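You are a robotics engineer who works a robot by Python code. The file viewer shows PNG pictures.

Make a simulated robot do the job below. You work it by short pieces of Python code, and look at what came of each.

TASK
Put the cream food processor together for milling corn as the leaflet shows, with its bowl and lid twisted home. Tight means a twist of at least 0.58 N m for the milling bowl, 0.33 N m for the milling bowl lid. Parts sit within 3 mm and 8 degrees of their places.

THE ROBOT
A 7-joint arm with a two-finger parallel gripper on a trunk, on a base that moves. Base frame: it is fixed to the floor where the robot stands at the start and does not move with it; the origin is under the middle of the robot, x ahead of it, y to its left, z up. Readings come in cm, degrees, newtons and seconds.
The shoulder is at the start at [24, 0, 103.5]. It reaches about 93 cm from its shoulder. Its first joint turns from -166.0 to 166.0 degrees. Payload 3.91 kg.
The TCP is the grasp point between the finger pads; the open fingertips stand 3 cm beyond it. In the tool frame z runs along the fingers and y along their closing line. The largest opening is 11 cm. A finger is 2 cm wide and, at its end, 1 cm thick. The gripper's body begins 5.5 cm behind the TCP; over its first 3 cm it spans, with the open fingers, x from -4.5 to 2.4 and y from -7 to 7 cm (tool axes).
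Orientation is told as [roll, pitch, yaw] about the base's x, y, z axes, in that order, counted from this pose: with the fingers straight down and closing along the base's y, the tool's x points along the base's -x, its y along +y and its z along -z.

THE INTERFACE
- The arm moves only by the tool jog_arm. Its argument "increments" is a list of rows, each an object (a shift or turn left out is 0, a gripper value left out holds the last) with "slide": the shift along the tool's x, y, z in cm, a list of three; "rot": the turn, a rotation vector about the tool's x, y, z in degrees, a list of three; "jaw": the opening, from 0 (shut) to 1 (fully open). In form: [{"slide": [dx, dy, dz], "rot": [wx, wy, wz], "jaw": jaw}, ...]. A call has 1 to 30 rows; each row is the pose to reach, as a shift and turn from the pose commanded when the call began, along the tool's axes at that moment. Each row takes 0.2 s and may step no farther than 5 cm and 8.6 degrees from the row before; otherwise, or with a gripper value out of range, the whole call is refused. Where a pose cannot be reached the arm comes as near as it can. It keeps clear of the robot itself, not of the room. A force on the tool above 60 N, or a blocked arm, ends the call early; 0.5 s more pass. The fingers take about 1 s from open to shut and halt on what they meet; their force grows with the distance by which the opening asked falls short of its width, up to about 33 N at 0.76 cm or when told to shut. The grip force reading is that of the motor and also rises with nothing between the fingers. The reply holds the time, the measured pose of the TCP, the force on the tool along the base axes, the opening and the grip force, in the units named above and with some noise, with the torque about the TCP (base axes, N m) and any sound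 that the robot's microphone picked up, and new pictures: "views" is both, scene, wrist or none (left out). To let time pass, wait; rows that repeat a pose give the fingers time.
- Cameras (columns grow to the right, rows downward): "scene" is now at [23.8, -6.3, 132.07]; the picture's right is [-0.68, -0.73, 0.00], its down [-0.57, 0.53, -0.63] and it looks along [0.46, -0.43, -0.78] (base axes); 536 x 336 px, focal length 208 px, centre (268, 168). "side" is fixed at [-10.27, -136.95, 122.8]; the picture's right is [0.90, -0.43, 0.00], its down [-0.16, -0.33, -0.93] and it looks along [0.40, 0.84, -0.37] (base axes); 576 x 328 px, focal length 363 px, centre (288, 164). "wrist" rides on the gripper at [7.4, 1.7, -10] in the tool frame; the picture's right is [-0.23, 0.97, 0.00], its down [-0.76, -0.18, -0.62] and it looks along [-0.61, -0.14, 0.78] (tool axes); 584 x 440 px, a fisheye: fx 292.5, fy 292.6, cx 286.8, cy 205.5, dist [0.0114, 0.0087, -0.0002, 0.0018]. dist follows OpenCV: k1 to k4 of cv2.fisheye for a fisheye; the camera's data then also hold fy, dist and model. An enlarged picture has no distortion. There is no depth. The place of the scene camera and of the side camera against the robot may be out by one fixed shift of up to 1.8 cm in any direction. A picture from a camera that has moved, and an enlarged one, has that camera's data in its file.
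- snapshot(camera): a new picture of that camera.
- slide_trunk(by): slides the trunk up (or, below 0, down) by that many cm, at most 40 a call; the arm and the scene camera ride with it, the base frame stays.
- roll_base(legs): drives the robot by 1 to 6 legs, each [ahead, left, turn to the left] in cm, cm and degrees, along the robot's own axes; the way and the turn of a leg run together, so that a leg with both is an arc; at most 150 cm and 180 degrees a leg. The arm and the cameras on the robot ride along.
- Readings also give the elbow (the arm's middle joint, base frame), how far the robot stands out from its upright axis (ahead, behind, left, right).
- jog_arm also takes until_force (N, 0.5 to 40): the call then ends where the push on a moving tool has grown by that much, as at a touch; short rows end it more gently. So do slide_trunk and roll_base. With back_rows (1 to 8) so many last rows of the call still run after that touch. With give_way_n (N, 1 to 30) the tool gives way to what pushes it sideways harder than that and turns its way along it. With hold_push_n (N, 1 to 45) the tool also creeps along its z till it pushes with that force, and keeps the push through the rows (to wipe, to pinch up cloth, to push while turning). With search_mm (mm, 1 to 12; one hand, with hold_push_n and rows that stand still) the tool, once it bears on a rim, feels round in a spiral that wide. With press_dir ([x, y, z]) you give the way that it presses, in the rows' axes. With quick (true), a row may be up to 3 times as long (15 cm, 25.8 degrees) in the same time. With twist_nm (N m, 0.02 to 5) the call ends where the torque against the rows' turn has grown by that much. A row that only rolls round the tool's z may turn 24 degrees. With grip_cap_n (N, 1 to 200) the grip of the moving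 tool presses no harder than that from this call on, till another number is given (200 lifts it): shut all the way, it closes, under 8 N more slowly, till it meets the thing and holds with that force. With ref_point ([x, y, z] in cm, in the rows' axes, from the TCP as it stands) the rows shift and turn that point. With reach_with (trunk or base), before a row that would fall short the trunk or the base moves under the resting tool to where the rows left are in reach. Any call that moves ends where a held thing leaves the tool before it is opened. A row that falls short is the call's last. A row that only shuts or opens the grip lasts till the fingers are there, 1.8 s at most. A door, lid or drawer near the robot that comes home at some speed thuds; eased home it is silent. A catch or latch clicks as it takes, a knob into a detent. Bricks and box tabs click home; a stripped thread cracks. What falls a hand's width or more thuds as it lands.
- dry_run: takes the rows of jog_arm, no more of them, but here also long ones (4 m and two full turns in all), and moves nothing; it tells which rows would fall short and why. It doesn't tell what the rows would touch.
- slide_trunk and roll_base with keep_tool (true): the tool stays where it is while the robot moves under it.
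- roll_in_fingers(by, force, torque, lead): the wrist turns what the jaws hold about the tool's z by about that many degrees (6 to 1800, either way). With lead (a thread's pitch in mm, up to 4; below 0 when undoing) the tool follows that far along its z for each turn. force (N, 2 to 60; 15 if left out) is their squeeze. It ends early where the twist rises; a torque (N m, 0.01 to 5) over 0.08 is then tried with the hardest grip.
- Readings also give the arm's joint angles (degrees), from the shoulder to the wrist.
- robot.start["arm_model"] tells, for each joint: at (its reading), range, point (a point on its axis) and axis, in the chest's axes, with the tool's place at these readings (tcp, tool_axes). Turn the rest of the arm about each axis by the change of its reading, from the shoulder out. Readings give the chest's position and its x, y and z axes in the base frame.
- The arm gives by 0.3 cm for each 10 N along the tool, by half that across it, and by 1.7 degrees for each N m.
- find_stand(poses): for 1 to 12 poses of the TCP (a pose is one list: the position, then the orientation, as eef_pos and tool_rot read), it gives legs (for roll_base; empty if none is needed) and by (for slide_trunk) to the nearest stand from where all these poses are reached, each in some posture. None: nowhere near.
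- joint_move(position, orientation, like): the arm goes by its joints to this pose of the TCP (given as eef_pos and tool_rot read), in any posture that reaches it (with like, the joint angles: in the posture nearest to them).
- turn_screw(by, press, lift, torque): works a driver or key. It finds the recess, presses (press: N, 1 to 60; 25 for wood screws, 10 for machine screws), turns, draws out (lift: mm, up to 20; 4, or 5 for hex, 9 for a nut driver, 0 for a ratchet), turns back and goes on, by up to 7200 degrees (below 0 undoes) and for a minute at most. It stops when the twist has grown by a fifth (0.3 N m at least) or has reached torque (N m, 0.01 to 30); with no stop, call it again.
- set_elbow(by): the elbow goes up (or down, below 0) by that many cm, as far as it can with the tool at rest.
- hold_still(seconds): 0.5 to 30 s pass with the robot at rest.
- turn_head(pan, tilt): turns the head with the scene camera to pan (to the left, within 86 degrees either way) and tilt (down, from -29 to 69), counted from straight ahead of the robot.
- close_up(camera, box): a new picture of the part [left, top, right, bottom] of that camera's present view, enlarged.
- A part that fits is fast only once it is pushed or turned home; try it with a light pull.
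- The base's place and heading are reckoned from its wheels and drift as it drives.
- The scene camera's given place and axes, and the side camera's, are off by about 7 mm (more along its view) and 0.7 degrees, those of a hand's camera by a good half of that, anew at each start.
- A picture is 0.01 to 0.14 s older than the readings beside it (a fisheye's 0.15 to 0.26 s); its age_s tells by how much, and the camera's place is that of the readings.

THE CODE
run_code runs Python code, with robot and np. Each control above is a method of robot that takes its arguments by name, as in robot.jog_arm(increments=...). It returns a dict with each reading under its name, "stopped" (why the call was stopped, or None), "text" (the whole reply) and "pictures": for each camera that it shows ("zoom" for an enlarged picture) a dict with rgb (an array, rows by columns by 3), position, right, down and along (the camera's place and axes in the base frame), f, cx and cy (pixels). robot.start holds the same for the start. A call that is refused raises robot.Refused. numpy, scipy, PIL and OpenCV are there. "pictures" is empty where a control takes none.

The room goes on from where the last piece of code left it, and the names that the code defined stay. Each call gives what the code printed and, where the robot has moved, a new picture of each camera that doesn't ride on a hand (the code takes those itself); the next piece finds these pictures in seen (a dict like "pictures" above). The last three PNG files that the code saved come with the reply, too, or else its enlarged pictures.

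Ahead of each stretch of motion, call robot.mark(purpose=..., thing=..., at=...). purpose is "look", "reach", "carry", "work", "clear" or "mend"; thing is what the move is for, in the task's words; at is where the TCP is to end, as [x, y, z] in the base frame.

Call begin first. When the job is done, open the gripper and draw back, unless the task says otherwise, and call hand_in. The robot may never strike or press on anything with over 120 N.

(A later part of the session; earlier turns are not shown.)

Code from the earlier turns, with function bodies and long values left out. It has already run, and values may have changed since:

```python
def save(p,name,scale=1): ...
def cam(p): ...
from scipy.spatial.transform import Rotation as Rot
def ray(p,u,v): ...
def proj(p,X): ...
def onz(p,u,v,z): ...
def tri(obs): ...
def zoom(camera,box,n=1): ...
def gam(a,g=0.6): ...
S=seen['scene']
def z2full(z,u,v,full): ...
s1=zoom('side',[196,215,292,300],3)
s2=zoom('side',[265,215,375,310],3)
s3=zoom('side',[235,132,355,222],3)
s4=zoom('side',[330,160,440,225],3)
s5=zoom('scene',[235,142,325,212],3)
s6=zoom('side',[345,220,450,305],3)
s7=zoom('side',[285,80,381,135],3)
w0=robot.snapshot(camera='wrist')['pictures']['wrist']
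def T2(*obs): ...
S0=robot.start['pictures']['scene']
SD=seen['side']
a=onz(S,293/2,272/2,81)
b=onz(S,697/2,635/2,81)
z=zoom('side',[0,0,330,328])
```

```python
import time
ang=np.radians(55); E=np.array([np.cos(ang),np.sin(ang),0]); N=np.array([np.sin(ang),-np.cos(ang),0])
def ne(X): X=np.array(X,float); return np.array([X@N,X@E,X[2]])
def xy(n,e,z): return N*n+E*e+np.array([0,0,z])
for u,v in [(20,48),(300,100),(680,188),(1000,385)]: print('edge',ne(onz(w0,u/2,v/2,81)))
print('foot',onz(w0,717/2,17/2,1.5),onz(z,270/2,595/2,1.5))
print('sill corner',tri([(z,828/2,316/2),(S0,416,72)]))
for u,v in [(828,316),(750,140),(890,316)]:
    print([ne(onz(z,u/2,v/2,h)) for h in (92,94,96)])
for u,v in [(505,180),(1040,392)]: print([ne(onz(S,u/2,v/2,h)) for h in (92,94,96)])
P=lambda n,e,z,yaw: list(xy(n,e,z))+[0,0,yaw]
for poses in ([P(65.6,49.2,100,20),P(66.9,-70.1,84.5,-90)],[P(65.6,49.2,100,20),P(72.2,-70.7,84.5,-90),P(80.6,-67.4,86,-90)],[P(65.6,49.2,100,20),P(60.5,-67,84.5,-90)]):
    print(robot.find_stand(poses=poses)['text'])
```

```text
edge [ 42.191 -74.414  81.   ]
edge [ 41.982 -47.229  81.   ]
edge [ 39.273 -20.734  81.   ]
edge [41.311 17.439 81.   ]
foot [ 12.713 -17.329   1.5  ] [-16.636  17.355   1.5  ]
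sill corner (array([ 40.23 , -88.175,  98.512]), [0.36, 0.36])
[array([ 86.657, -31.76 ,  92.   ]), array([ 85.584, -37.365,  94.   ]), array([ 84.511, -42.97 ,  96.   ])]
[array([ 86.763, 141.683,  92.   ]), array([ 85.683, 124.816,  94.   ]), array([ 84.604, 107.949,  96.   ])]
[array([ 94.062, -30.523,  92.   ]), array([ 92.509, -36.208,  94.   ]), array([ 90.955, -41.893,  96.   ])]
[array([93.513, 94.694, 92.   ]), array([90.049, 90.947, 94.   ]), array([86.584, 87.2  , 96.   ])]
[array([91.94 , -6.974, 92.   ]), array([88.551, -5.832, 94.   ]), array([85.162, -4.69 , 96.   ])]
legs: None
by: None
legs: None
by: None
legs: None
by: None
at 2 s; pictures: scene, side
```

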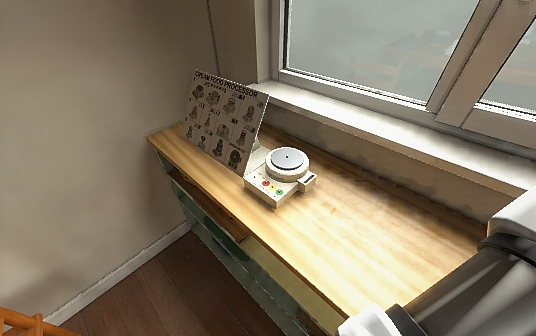

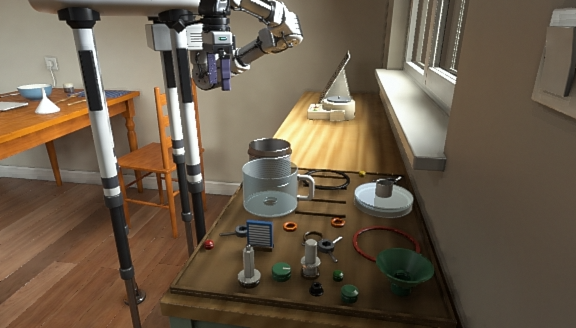

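```python
R0=np.diag([-1.,1.,-1.])
def rpy2R(rpy): return Rot.from_euler('xyz',rpy,degrees=True).as_matrix()@R0
def R2rpy(R): return Rot.from_matrix(R@R0.T).as_euler('xyz',degrees=True)
st=robot.start
def rowto(p0,Ra,p1,Rb,jaw=None):
    d={'slide':(Ra.T@(np.array(p1)-p0)).tolist(),'rot':Rot.from_matrix(Ra.T@Rb).as_rotvec(degrees=True).tolist()}
    if jaw is not None: d['jaw']=float(jaw)
    return d
p0=np.array(st['eef_pos']); Ra=rpy2R(st['tool_rot'])
sh=np.array([24.04,0.07,103.46])
for a in (-93,-60,0,55):
  for rad in (66,69,71,73):
    p1=sh+rad*np.array([np.cos(np.radians(a)),np.sin(np.radians(a)),0]); p1[2]=85
    mid=sh+55*np.array([np.cos(np.radians((a-100)/2)),np.sin(np.radians((a-100)/2)),0]); mid[2]=100
    t=robot.dry_run(increments=[rowto(p0,Ra,mid,rpy2R([0,0,a/2])),rowto(p0,Ra,p1,rpy2R([0,0,a]))])['text']
    print(a,rad,t.replace('\n',' | '))
for poses in ([P(65.6,49.2,100,20),P(60,-50,84.5,-90)],[P(65.6,49.2,100,20),P(60,-30,84.5,-90)],[P(65.6,49.2,100,20)],[P(80.6,-67.4,86,-90)]):
    print(robot.find_stand(poses=poses)['text'])
```

```text
-93 66 every row is in reach
-93 69 every row is in reach
-93 71 every row is in reach
-93 73 would fall short: row 2 (row 2: joint 7 at its end (1 is at the shoulder); short by 0.8 cm and 1.0 degrees; no clear posture reaches the last pose from here; it does with the base -7.1 cm ahead and -7.1 to the left; it does with the tool turned by [-22.0, -20.0, 0.0] degrees about the base axes; with reach_with the robot looks for a place from which the rows are in reach)
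-60 66 every row is in reach
-60 69 every row is in reach
-60 71 every row is in reach
-60 73 would fall short: row 2 (row 2: joint 7 at its end (1 is at the shoulder); short by 1.0 cm and 1.0 degrees; no clear posture reaches the last pose from here; it does with the base 0.0 cm ahead and -10.0 to the left; it does with the tool turned by [-8.0, -29.0, 0.0] degrees about the base axes; with reach_with the robot looks for a place from which the rows are in reach)
0 66 every row is in reach
0 69 every row is in reach
0 71 every row is in reach
0 73 would fall short: row 2 (row 2: joint 7 at its end (1 is at the shoulder); short by 1.0 cm and 0.0 degrees; no clear posture reaches the last pose from here; it does with the base 10.0 cm ahead and 0.0 to the left; it does with the tool turned by [21.0, -21.0, 0.0] degrees about the base axes; with reach_with the robot looks for a place from which the rows are in reach)
55 66 every row is in reach
55 69 every row is in reach
55 71 every row is in reach
55 73 would fall short: row 2 (row 2: joint 7 at its end (1 is at the shoulder); short by 0.9 cm and 0.0 degrees; no clear posture reaches the last pose from here; it does with the base 7.1 cm ahead and 7.1 to the left; it does with the tool turned by [30.0, 5.0, 0.0] degrees about the base axes; with reach_with the robot looks for a place from which the rows are in reach)
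legs: [[7.5, 0.0, 0.0], [0.0, 0.0, -30.0]]
by: 0.0
legs: [[7.5, 0.0, 0.0]]
by: 0.0
legs: [[7.5, 0.0, 0.0]]
by: 0.0
legs: [[-22.5, -45.0, 0.0], [0.0, 0.0, -15.0]]
by: 0.0
at 2 s; pictures: scene, side
```

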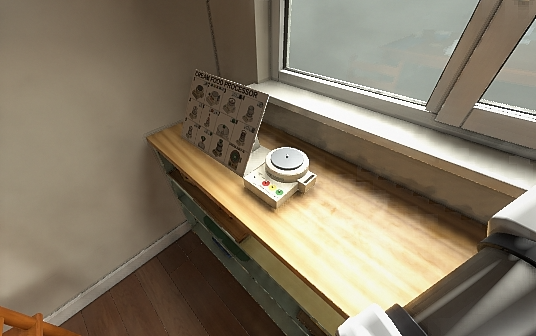

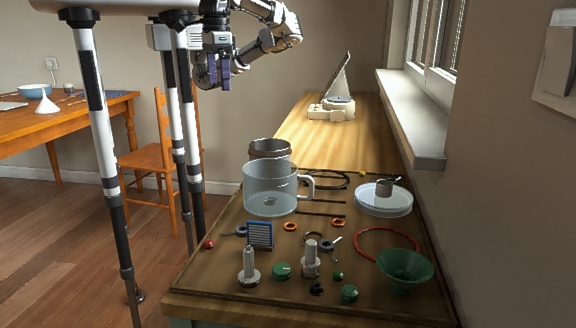

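```python
za=zoom('scene',[130,130,370,336]); za['rgb']=gam(za['rgb']); save(za,'a.png',2)
wz=zoom('wrist',[0,0,350,130]); wz['rgb']=gam(wz['rgb'],0.8); save(wz,'b.png',2); print(cam(wz))
wz2=zoom('wrist',[300,0,584,220]); wz2['rgb']=gam(wz2['rgb'],0.8); save(wz2,'c.png',2)
```

```text
{'position': [7.47, -43.95, 119.72], 'right': [0.2277, 0.9738, 0.0004], 'down': [0.7619, -0.1784, 0.6226], 'along': [0.6063, -0.1415, -0.7826], 'f': 242.7, 'cx': 520.2, 'cy': 520.2, 'age_s': 0.224}
at 2 s; pictures: a.png, b.png, c.png
```

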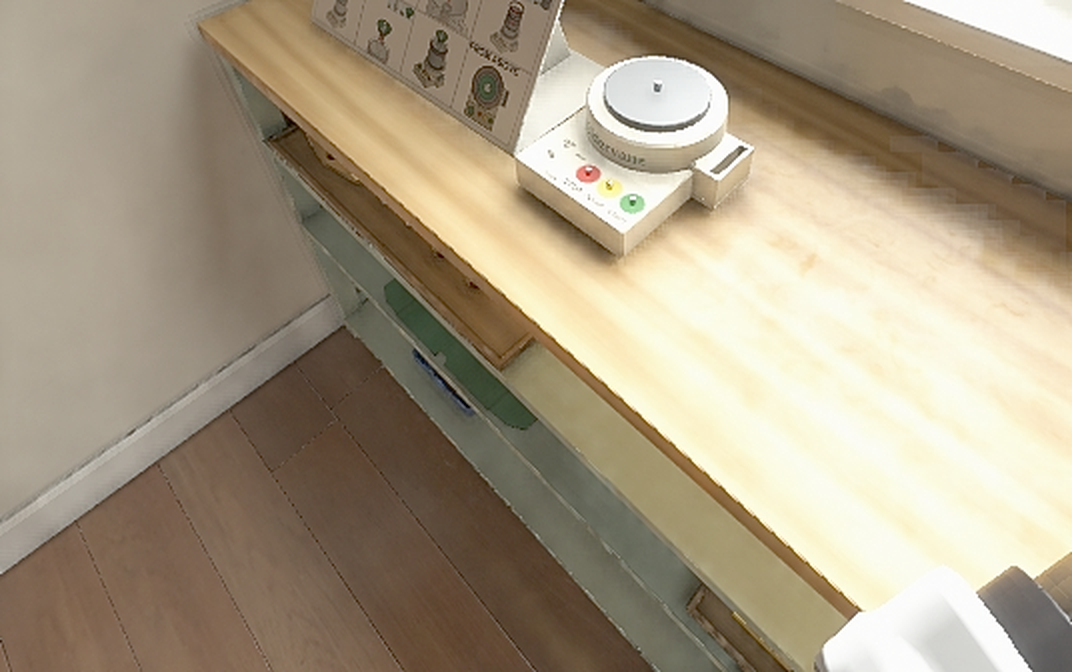

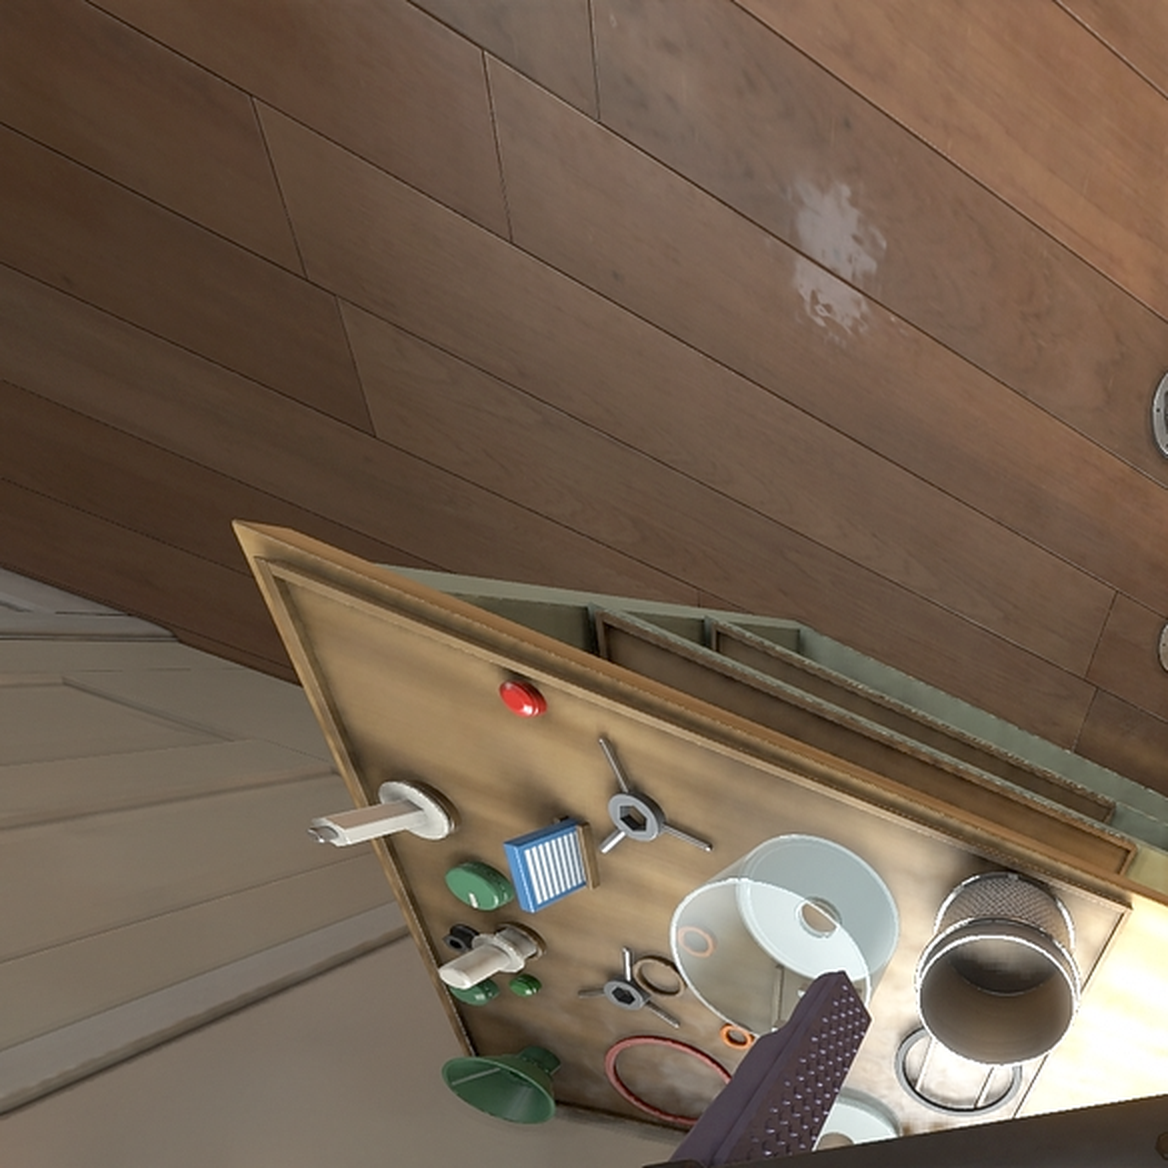

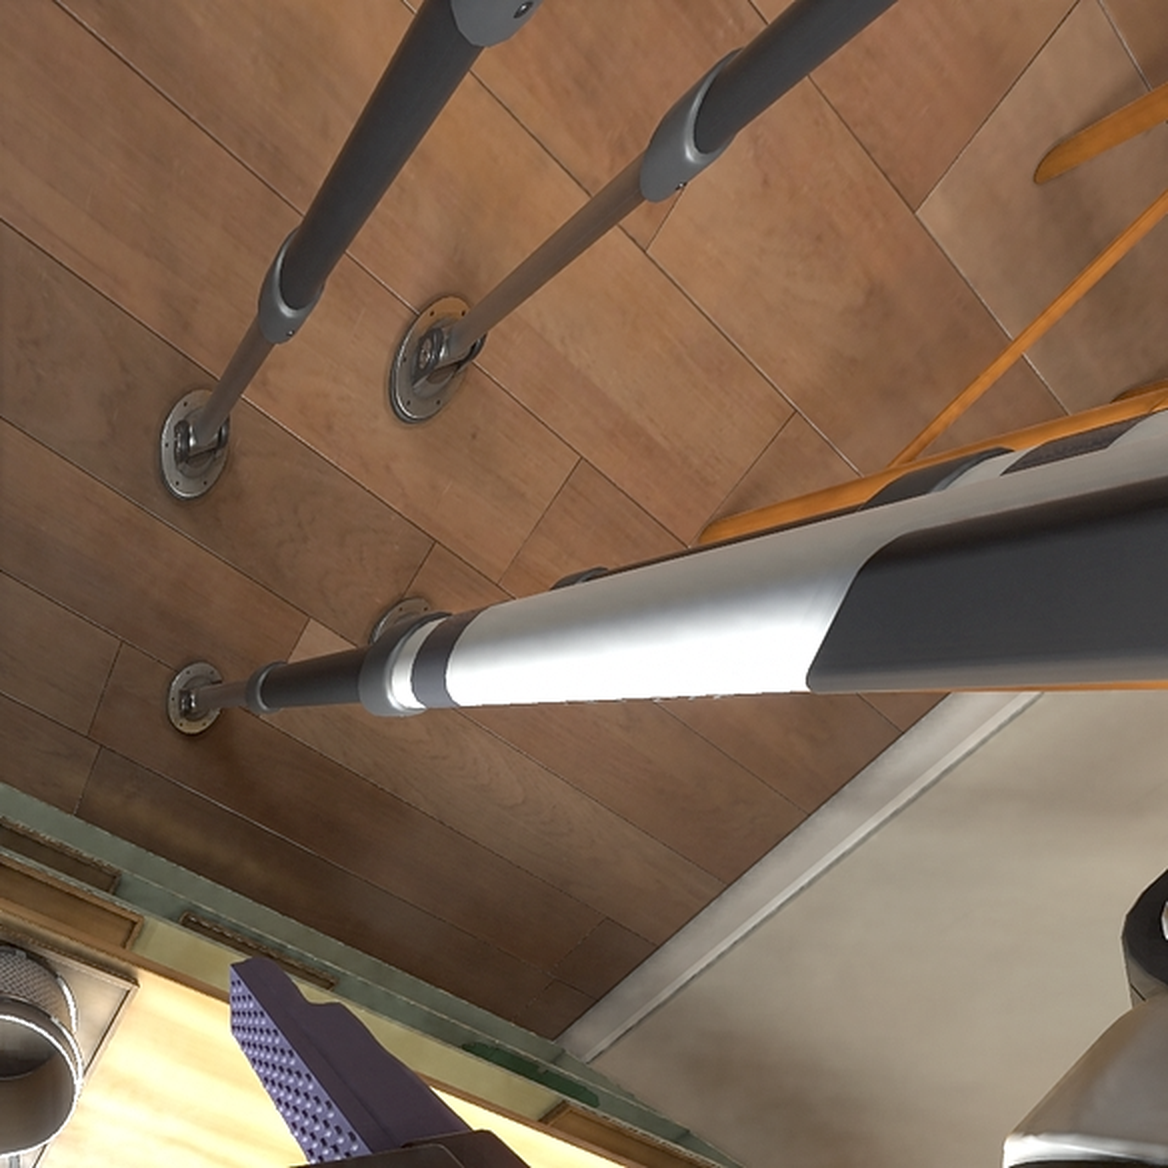

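```python
for u,v in [(192,445),(432,360),(193,699),(405,632)]: print('foot',onz(wz2,u/2,v/2,0.5))
for u,v in [(0,787),(560,1040)]: print('floor line',ne(onz(wz2,u/2,v/2,0)),ne(onz(wz2,u/2,v/2,4)))
for u,v in [(803,625),(1168,785)]: print('floor line',ne(onz(wz,u/2,v/2,0)))
for u,v in [(343,328),(652,670)]: print('floor line',ne(onz(za,u/2,v/2,0)))
for u,v in [(233,521),(700,727),(1168,905)]: print('edge',ne(onz(wz,u/2,v/2,81)))
for u,v in [(198,20),(535,326),(860,598)]: print('edge',ne(onz(za,u/2,v/2,81)))
```

```text
foot [-16.254 -16.005   0.5  ]
foot [-16.2    15.682   0.5  ]
foot [ 12.247 -17.282   0.5  ]
foot [11.512 17.317  0.5  ]
floor line [ 44.93  -34.321   0.   ] [ 44.476 -34.234   4.   ]
floor line [ 43.23  117.131  -0.   ] [ 42.832 112.158   4.   ]
floor line [ 43.894 -74.586   0.   ]
floor line [41.874  3.099  0.   ]
floor line [ 43.202 112.804   0.   ]
floor line [43.495 25.153  0.   ]
edge [ 42.529 -75.086  81.   ]
edge [ 43.408 -51.551  81.   ]
edge [ 42.56  -15.732  81.   ]
edge [ 42.442 111.848  81.   ]
edge [41.506 42.54  81.   ]
edge [42.246 12.516 81.   ]
at 2 s; pictures: none, as the robot has not moved
```

```python
g=zoom('side',[170,0,266,96],2); g['rgb']=gam(g['rgb'],0.7); save(g,'a.png',3); G0=g
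tgt=xy(6.5,-9.5,0)[:2]-np.array([0.54,0.33])
leg=[float(tgt@N[:2]),float(tgt@E[:2]),0]
print(leg)
robot.mark(purpose='reach',thing='parts on the tray',at=[-14.5,-56.5,109.6])
r=robot.roll_base(legs=[[0,0,-35.1],leg]); print(r['text'])
r=robot.turn_head(pan=-48,tilt=52); print(r['text'])
S1=r['pictures']['scene']; save(S1,'b.png',2); print(cam(S1))
```

```text
[6.24693812007979, -10.080051450244932, 0]
time: 5.0
eef_pos: [-14.6, -57.62, 109.65]
tool_rot: [0.0, 0.0, -34.9]
ft_force: [0.0, 0.1, -0.1]
moment: [0.03, -0.05, 0.01]
opening: 11.01
grip_force: 0.0
joint angles: [47.8, 114.3, 71.2, 95.2, 63.1, 104.8, 29.4]
elbow: [19.86, -57.81, 119.7]
trunk travel left (down, up): [-55.0, 13.2]
robot x, y, heading: [-0.79, -11.67, -34.6]
stands out: [49.9, 34.0, 34.0, 52.8]
chest position: [11.0, -19.66, 103.57]
chest axes: [[0.8203, -0.5719, -0.0002], [0.5719, 0.8203, 0.0004], [0.0, -0.0005, 1.0]]
head pan, tilt: [8.0, 42.0]
time: 6.7
eef_pos: [-14.6, -57.64, 109.67]
tool_rot: [0.0, 0.0, -34.9]
ft_force: [-0.2, 0.4, -0.8]
moment: [-0.02, -0.01, -0.02]
opening: 11.01
grip_force: 0.0
joint angles: [47.8, 114.3, 71.2, 95.2, 63.1, 104.8, 29.4]
elbow: [19.86, -57.81, 119.7]
trunk travel left (down, up): [-55.0, 13.2]
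robot x, y, heading: [-0.79, -11.72, -34.6]
stands out: [49.8, 34.0, 34.0, 52.8]
chest position: [11.0, -19.67, 103.57]
chest axes: [[0.8203, -0.5719, 0.0], [0.5719, 0.8203, 0.0], [0.0, 0.0, 1.0]]
head pan, tilt: [-48.0, 52.0]
{'position': [14.51, -30.37, 131.89], 'right': [-0.9923, -0.124, 0.0], 'down': [-0.0977, 0.7816, -0.6161], 'along': [0.0764, -0.6114, -0.7877], 'f': 208.5, 'cx': 268.0, 'cy': 168.0, 'age_s': 0.089}
at 7 s; pictures: scene, side, a.png, b.png
```

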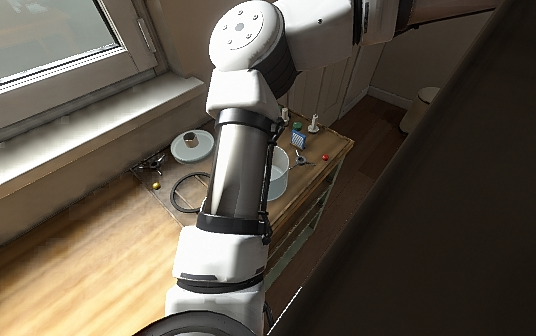

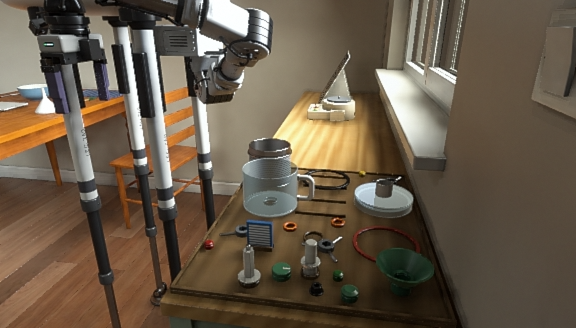

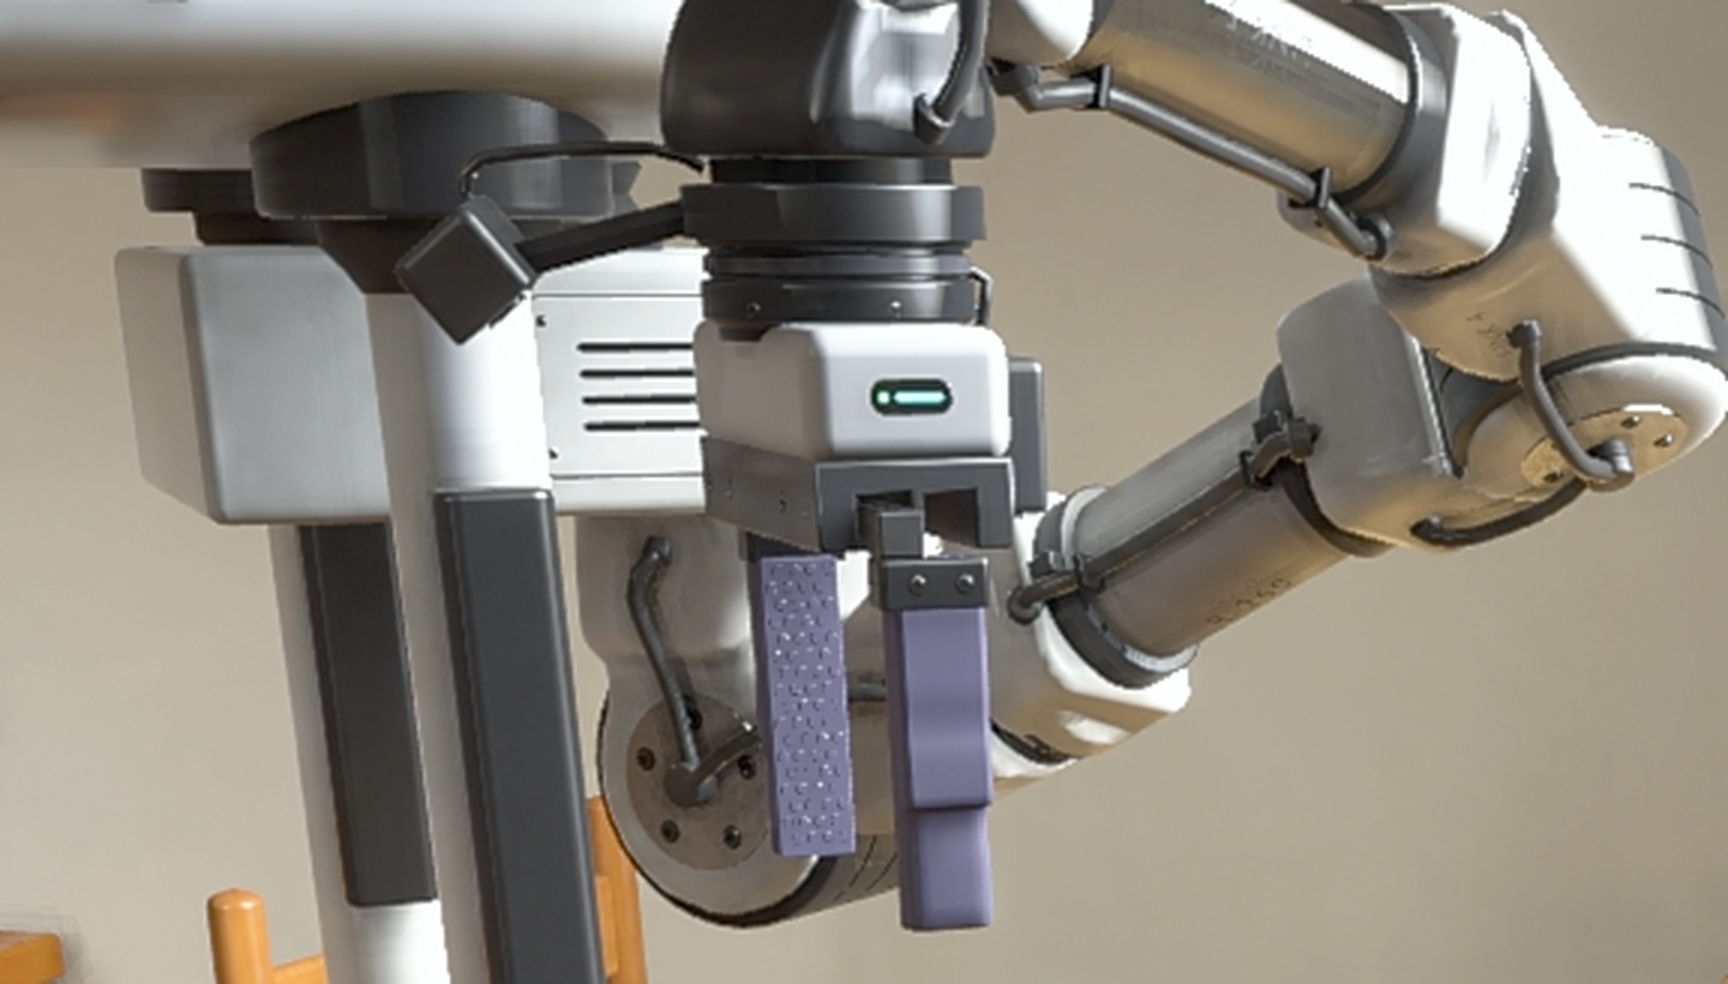

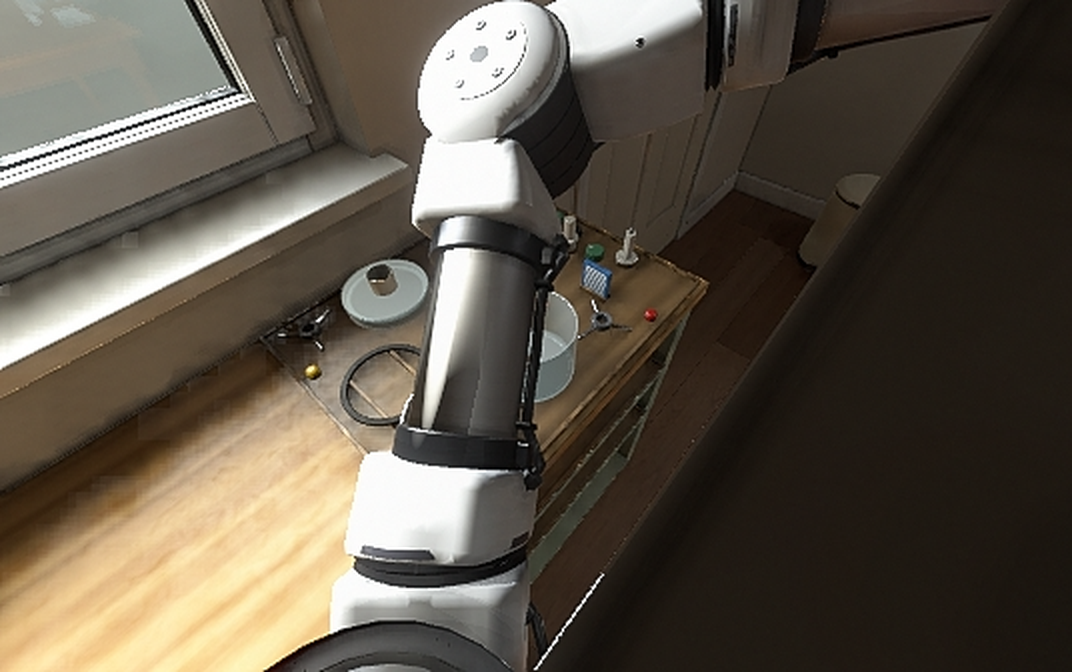

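```python
from scipy.spatial.transform import Slerp
print('sill corner',ne(tri([(z,828/2,316/2),(S1,406/2,163/2)])[0]))
ST={'r':r,'jaw':1.0}
LOG=[]
def cur(): 
    r=ST['r']; return np.array(r['eef_pos'],float), rpy2R(r['tool_rot'])
def brief(r):
    t=r['text'].split('\n')
    known=('time','eef_pos','tool_rot','ft_force','moment','opening','grip_force','joint angles','elbow','trunk travel','robot x','stands out','chest','head pan')
    extra=[l for l in t if not l.startswith(known)]
    print(f"t={r['time']} ne={ne(r['eef_pos'])} rot={r['tool_rot']} F={r['ft_force']} M={r['moment']} open={r['opening']} grip={r['grip_force']} q={r['joint angles']} elb={ne(r['elbow']).round(0)} chz={r['chest position'][2]} stop={r['stopped']} {extra}")
def do(rows,show=True,**kw):
    r=robot.jog_arm(increments=rows,**kw); ST['r']=r; LOG.append(r)
    if show: brief(r)
    return r
def Rz(a): return Rot.from_euler('z',a,degrees=True).as_matrix()
def ori(yaw,lean=0,side=0):
    # lean>0: fingers point outward (away from the camera side)
    return Rz(yaw)@Rot.from_euler('y',-lean,degrees=True).as_matrix()@Rot.from_euler('x',side,degrees=True).as_matrix()@R0
def plan(wps,vmax=4.8,wmax=8.0,blend=6.0,acc=0.34,endslow=None,start=None):
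    """wps: list of (p,R,jaw_cm or None). returns list of (p,R,jaw) rows on a smooth path"""
    p0,Ra=start if start is not None else cur()
    Ps=[p0]+[np.array(w[0],float) for w in wps]; Rs=[Ra]
    for w in wps: Rs.append(Rs[-1] if w[1] is None else w[1])
    Js=[ST['jaw']]
    for w in wps: Js.append(Js[-1] if len(w)<3 or w[2] is None else w[2]/11.0)
    seg=[max(np.linalg.norm(Ps[i+1]-Ps[i]),Rot.from_matrix(Rs[i].T@Rs[i+1]).magnitude()*57.3*vmax/wmax,1e-3) for i in range(len(wps))]
    s=np.concatenate([[0],np.cumsum(seg)]); sl=Slerp(s,Rot.from_matrix(np.array(Rs)))
    ss=np.linspace(0,s[-1],600)
    Pa=np.array(Ps); lin=lambda q: np.stack([np.interp(q,s,Pa[:,k]) for k in range(3)],-1)
    PP=lin(ss)
    for i in range(1,len(s)-1):
        b=min(blend,seg[i-1]*0.5,seg[i]*0.5); m=(ss>s[i]-b)&(ss<s[i]+b); t=((ss[m]-s[i]+b)/(2*b))[:,None]
        PP[m]=(1-t)**2*lin(s[i]-b)+2*t*(1-t)*Pa[i]+t**2*lin(s[i]+b)
    RR=sl(np.clip(ss,0,s[-1])); JJ=np.interp(ss,s,Js)
    dl=np.maximum(np.linalg.norm(np.diff(PP,axis=0),axis=1)/vmax,(RR[:-1].inv()*RR[1:]).magnitude()*57.3/wmax)+1e-9
    u=np.concatenate([[0],np.cumsum(dl)]); U=u[-1]
    n=1
    while True:
        k=np.arange(n); v=np.minimum(1,np.minimum((k+1)*acc,(n-k)*(endslow or acc)))
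        if v.sum()>=U: break
        n+=1
    uu=np.cumsum(v)/v.sum()*U; q=np.clip(np.interp(uu,u,ss),0,s[-1])
    return [(np.array([np.interp(a,ss,PP[:,k]) for k in range(3)]),sl(a).as_matrix(),float(np.clip(np.interp(a,ss,JJ),0,1))) for a in q]
def torows(path):
    p0,Ra=cur(); return [rowto(p0,Ra,p,R,j) for p,R,j in path]
def go(wps,check=True,pk={},**kw):
    path=plan(wps,**pk)
    nc=int(np.ceil(len(path)/30)); m=int(np.ceil(len(path)/nc))
    if nc>1: print('rows',len(path))
    for i in range(0,len(path),m):
        rows=torows(path[i:i+m])
        if check:
            t=robot.dry_run(increments=rows)['text']
            if 'every row is in reach' not in t: print('DRY:',t); return None
        r=do(rows,**kw); ST['jaw']=rows[-1]['jaw']
        if r['stopped']: break
    return r
def wsnap(): return robot.snapshot(camera='wrist')['pictures']['wrist']
def zat(camera,X,half,n=1,full=None):
    full=full or robot.snapshot(camera=camera)['pictures'][camera]
    u,v=proj(full,X)[0]; h,w=full['rgb'].shape[:2]; hy=half*h/w
    u=np.clip(u,half,w-half); v=np.clip(v,hy,h-hy)
    return zoom(camera,[u-half,v-hy,u+half,v+hy],n)
GB=xy(70.1,-66.0,82.6)
robot.mark(purpose='reach',thing='green button',at=list(xy(70.1,-66,84.6)))
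r=robot.slide_trunk(by=8); ST['r']=r; brief(r)
go([(xy(69.5,-66,96),ori(-35),3.4)])
W1=wsnap(); save(W1,'a.png',2); print(cam(W1))
```

```text
sill corner [ 83.795 -47.649  97.946]
t=8.2 ne=[ 21.091 -55.524 117.57 ] rot=[0.0, 0.0, -34.9] F=[0.4, 1.0, -0.5] M=[0.01, -0.02, -0.04] open=11.01 grip=0.0 q=[47.8, 114.1, 71.1, 95.3, 63.2, 104.8, 29.3] elb=[ 49. -36. 127.] chz=111.59 stop=None []
t=11.8 ne=[ 69.553 -66.015  96.01 ] rot=[0.0, -0.2, -35.2] F=[0.5, 0.2, 0.3] M=[0.0, 0.01, -0.01] open=3.87 grip=0.0 q=[31.5, 94.6, 90.2, 47.2, 86.7, 92.9, 101.5] elb=[ 59. -31. 114.] chz=111.6 stop=None ["joints allow a turn about the tool's z of: [70.0, -270.0]"]
{'position': [13.89, -88.29, 105.97], 'right': [0.7476, 0.6642, 0.0012], 'down': [0.5173, -0.5832, 0.6263], 'along': [0.4166, -0.4676, -0.7796], 'f': 292.5, 'cx': 286.8, 'cy': 205.5, 'fy': 292.6, 'dist': [0.0114, 0.0087, -0.0002, 0.0018], 'model': 'fisheye', 'age_s': 0.214}
at 12 s; pictures: scene, side, a.png
```

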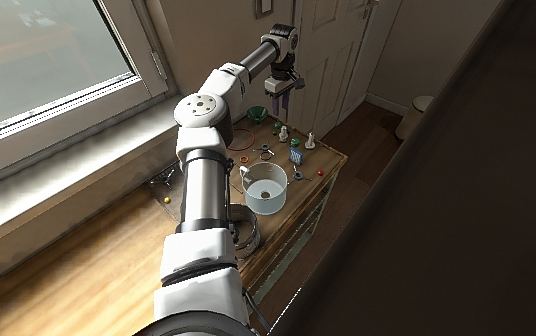

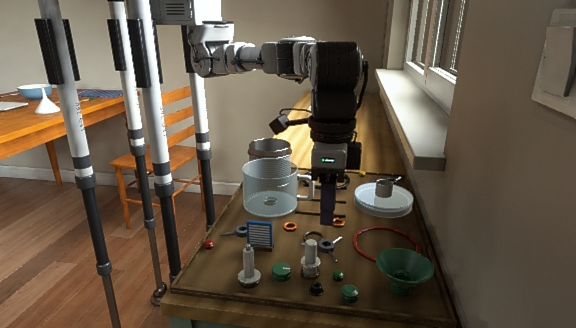

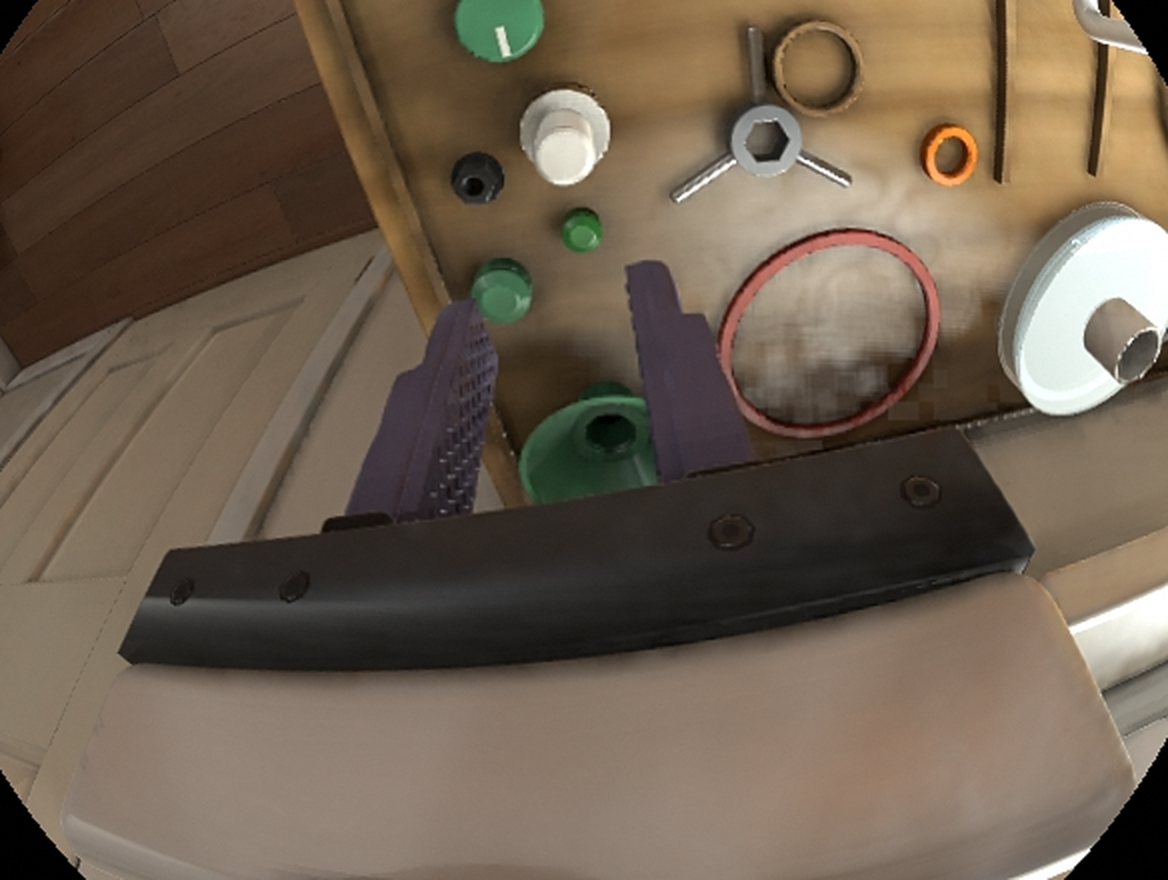

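```python
r=ST['r']
A1=zoom('wrist',[215,35,345,175],3); print(cam(A1),A1['rgb'].shape); A1g=dict(A1); A1g['rgb']=gam(A1['rgb'],0.7); save(A1g,'a.png',2)
A2=zoom('wrist',[325,5,495,110],3); save(A2,'b.png',2)
A3=zoom('wrist',[345,100,480,230],3); 
A4=zoom('wrist',[210,0,300,50],3)
sd1=zoom('side',[280,190,376,310],2); g=dict(sd1); g['rgb']=gam(g['rgb'],0.7); save(g,'c.png',2)
print(ne(onz(W1,583/2,234/2,82.7)))
```

```text
{'position': [13.89, -88.29, 105.97], 'right': [0.7476, 0.6642, 0.0012], 'down': [0.5173, -0.5832, 0.6263], 'along': [0.4166, -0.4676, -0.7796], 'f': 1033.3, 'cx': 320.5, 'cy': 691.8, 'age_s': 0.214} (584, 584, 3)
[ 71.018 -66.064  82.7  ]
at 12 s; pictures: a.png, b.png, c.png
```

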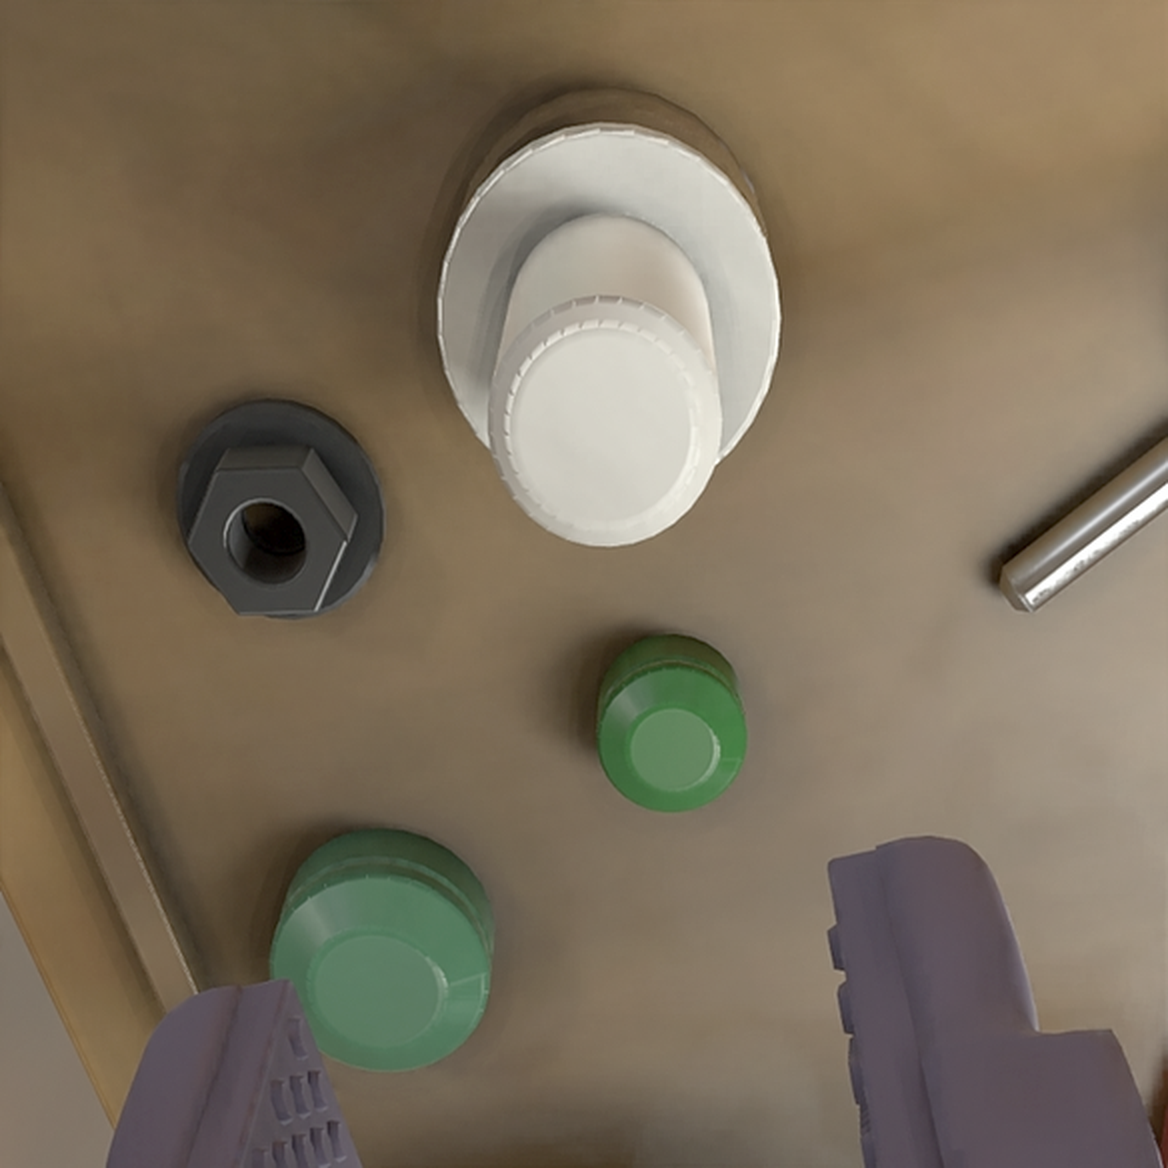

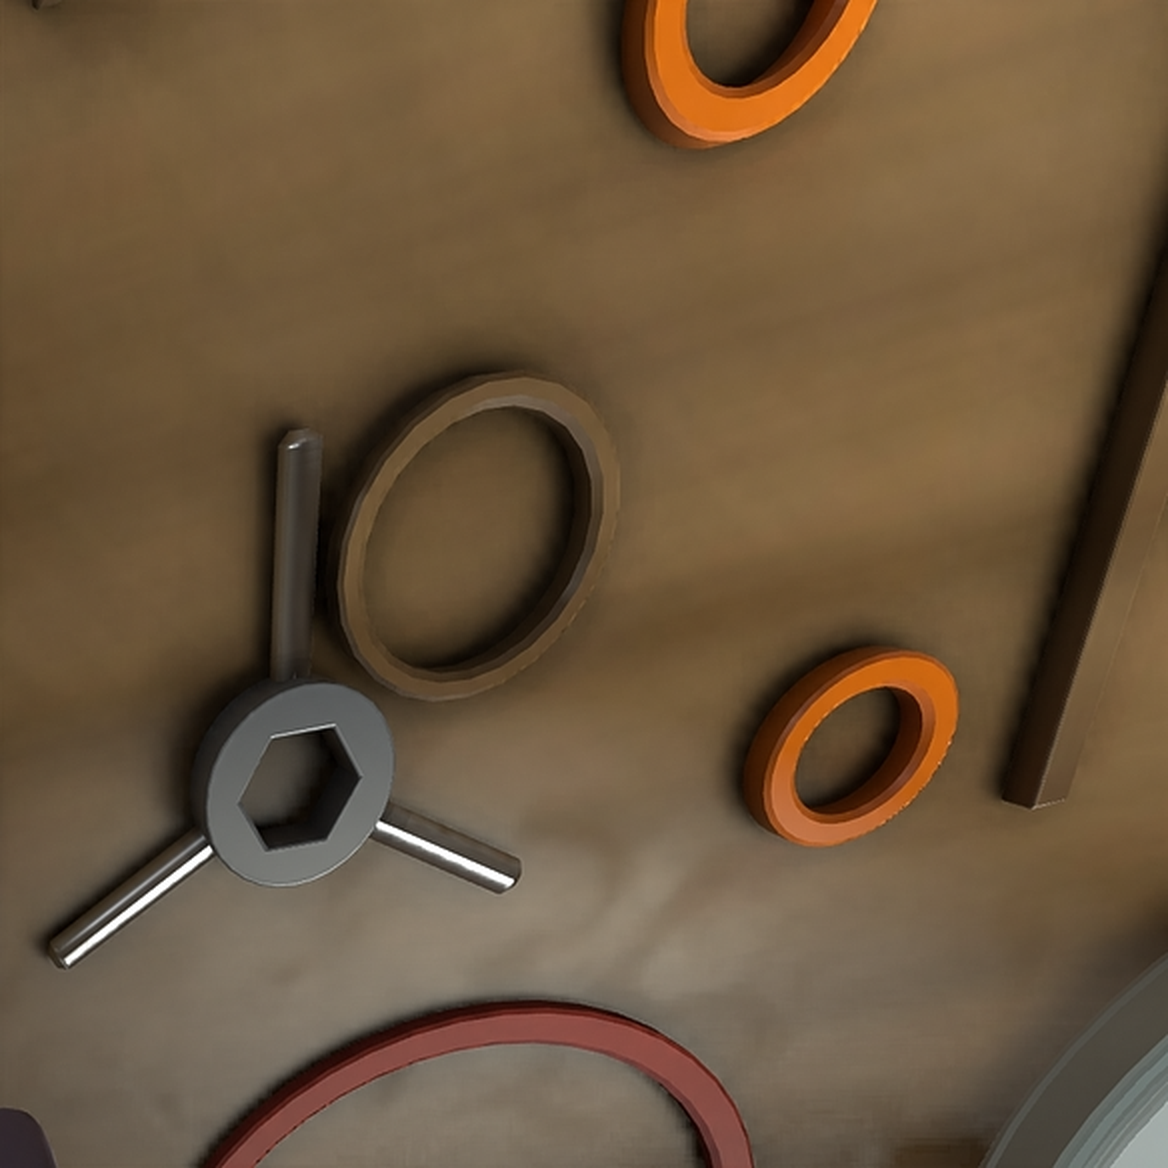

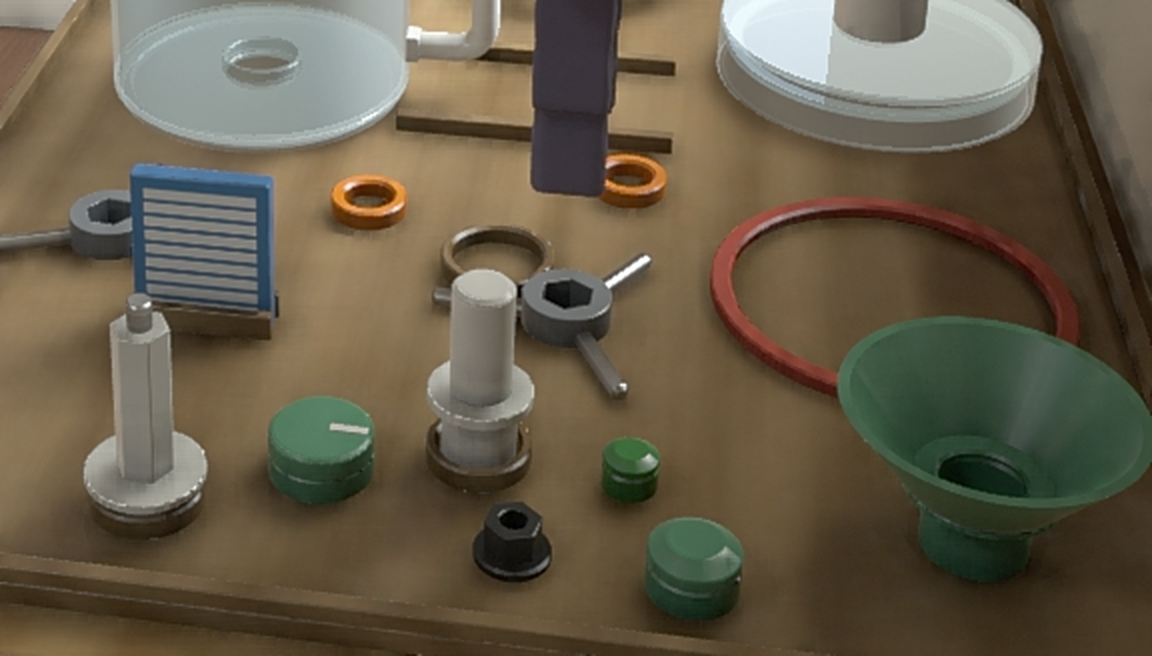

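```python
def intool(pic,r):
    """camera data expressed in the tool frame"""
    p=np.array(r['eef_pos']); R=rpy2R(r['tool_rot']); q=dict(pic)
    q['position']=R.T@(np.array(pic['position'])-p)
    for k in ('right','down','along'): q[k]=R.T@np.array(pic[k])
    return q
rs=robot.snapshot(camera='wrist'); print(rs['text'])
A1t=intool(A1,r); print(cam(A1t)); print(cam(intool(w0,robot.start)))
for u,v in [(828,860),(292,980),(945,838),(150,1030),(1110,1030),(1040,1032)]: print(onz(A1t,u/2,v/2,3.0),onz(A1t,u/2,v/2,0.3))
w0t=intool(w0,robot.start)
for u,v in [(773,242),(349,333),(376,385),(776,297)]: print(onz(w0t,u/2,v/2,3.0))
for n,a,b in [('gbtn',(673,750),(631,449)),('cap',(376,987),(695,538)),('coup',(266,541),(514,517)),('pusher',(603,428),(484,285))]:
    X,e=T2((A1,*a),(sd1,*b)); print(n,ne(X),e)
X,e=T2((A2,300,787),(sd1,568,292)); print(ne(X),e)
```

```text
taken
{'position': [7.5048, 1.6324, -9.9863], 'right': [-0.228, 0.9737, -0.0004], 'down': [-0.7611, -0.1784, -0.6236], 'along': [-0.6072, -0.142, 0.7817], 'f': 1033.3, 'cx': 320.5, 'cy': 691.8, 'age_s': 0.214}
{'position': [7.3023, 1.75, -10.1728], 'right': [-0.2277, 0.9738, -0.0], 'down': [-0.763, -0.1784, -0.6213], 'along': [-0.6049, -0.1415, 0.7837], 'f': 292.5, 'cx': 286.8, 'cy': 205.5, 'fy': 292.6, 'dist': [0.0114, 0.0087, -0.0002, 0.0018], 'model': 'fisheye', 'age_s': 0.224}
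[1.493 1.513 3.   ] [2.743 1.538 0.3  ]
[ 1.467 -2.27   3.   ] [ 2.723 -1.459  0.3  ]
[1.469 2.296 3.   ] [2.724 2.158 0.3  ]
[ 1.325 -3.377  3.   ] [ 2.61  -2.336  0.3  ]
[-0.225  3.234  3.   ] [1.382 2.901 0.3  ]
[-0.128  2.75   3.   ] [1.459 2.517 0.3  ]
[1.194 5.375 3.   ]
[ 1.176 -5.982  3.   ]
[-0.64  -5.953  3.   ]
[-0.379  5.366  3.   ]
gbtn [ 70.563 -66.193  83.016] [0.43, 0.43]
cap [ 72.53  -70.322  83.297] [0.4, 0.4]
coup [ 67.298 -69.929  82.938] [0.47, 0.47]
pusher [ 65.81  -65.753  88.17 ] [0.45, 0.45]
[ 67.976 -58.043  83.092] [0.35, 0.35]
at 12 s; pictures: none, as the robot has not moved
```

```python
for i in range(4):
    q=robot.snapshot(camera='wrist'); print(q.keys() if i==0 else '',q['pictures']['wrist']['position'],q['pictures']['wrist']['along'])
print(r['text'])
F1=zoom('wrist',[185,120,365,270],3); g=dict(F1); g['rgb']=gam(g['rgb'],0.55); save(g,'a.png',2.5); print(cam(F1))
```

```text
dict_keys(['stopped', 'text', 'taken', 'pictures']) [ 13.89 -88.29 105.97] [ 0.417 -0.468 -0.78 ]
 [ 13.89 -88.29 105.97] [ 0.417 -0.468 -0.78 ]
 [ 13.89 -88.29 105.97] [ 0.417 -0.468 -0.78 ]
 [ 13.89 -88.29 105.97] [ 0.417 -0.468 -0.78 ]
time: 11.8
eef_pos: [19.11, -93.97, 96.01]
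tool_rot: [0.0, -0.2, -35.2]
ft_force: [0.5, 0.2, 0.3]
moment: [0.0, 0.01, -0.01]
opening: 3.87
grip_force: 0.0
joint angles: [31.5, 94.6, 90.2, 47.2, 86.7, 92.9, 101.5]
elbow: [30.46, -59.49, 114.32]
joints allow a turn about the tool's z of: [70.0, -270.0]
trunk travel left (down, up): [-63.0, 5.2]
robot x, y, heading: [-0.79, -11.72, -34.6]
stands out: [67.7, 34.0, 34.0, 62.0]
chest position: [10.92, -19.66, 111.6]
chest axes: [[0.8203, -0.5719, 0.0], [0.5719, 0.8203, 0.0], [0.0, 0.0, 1.0]]
head pan, tilt: [-48.0, 52.0]
{'position': [13.89, -88.29, 105.97], 'right': [0.7476, 0.6642, 0.0012], 'down': [0.5173, -0.5832, 0.6263], 'along': [0.4166, -0.4676, -0.7796], 'f': 892.2, 'cx': 332.7, 'cy': 327.5, 'age_s': 0.214}
at 12 s; pictures: a.png
```

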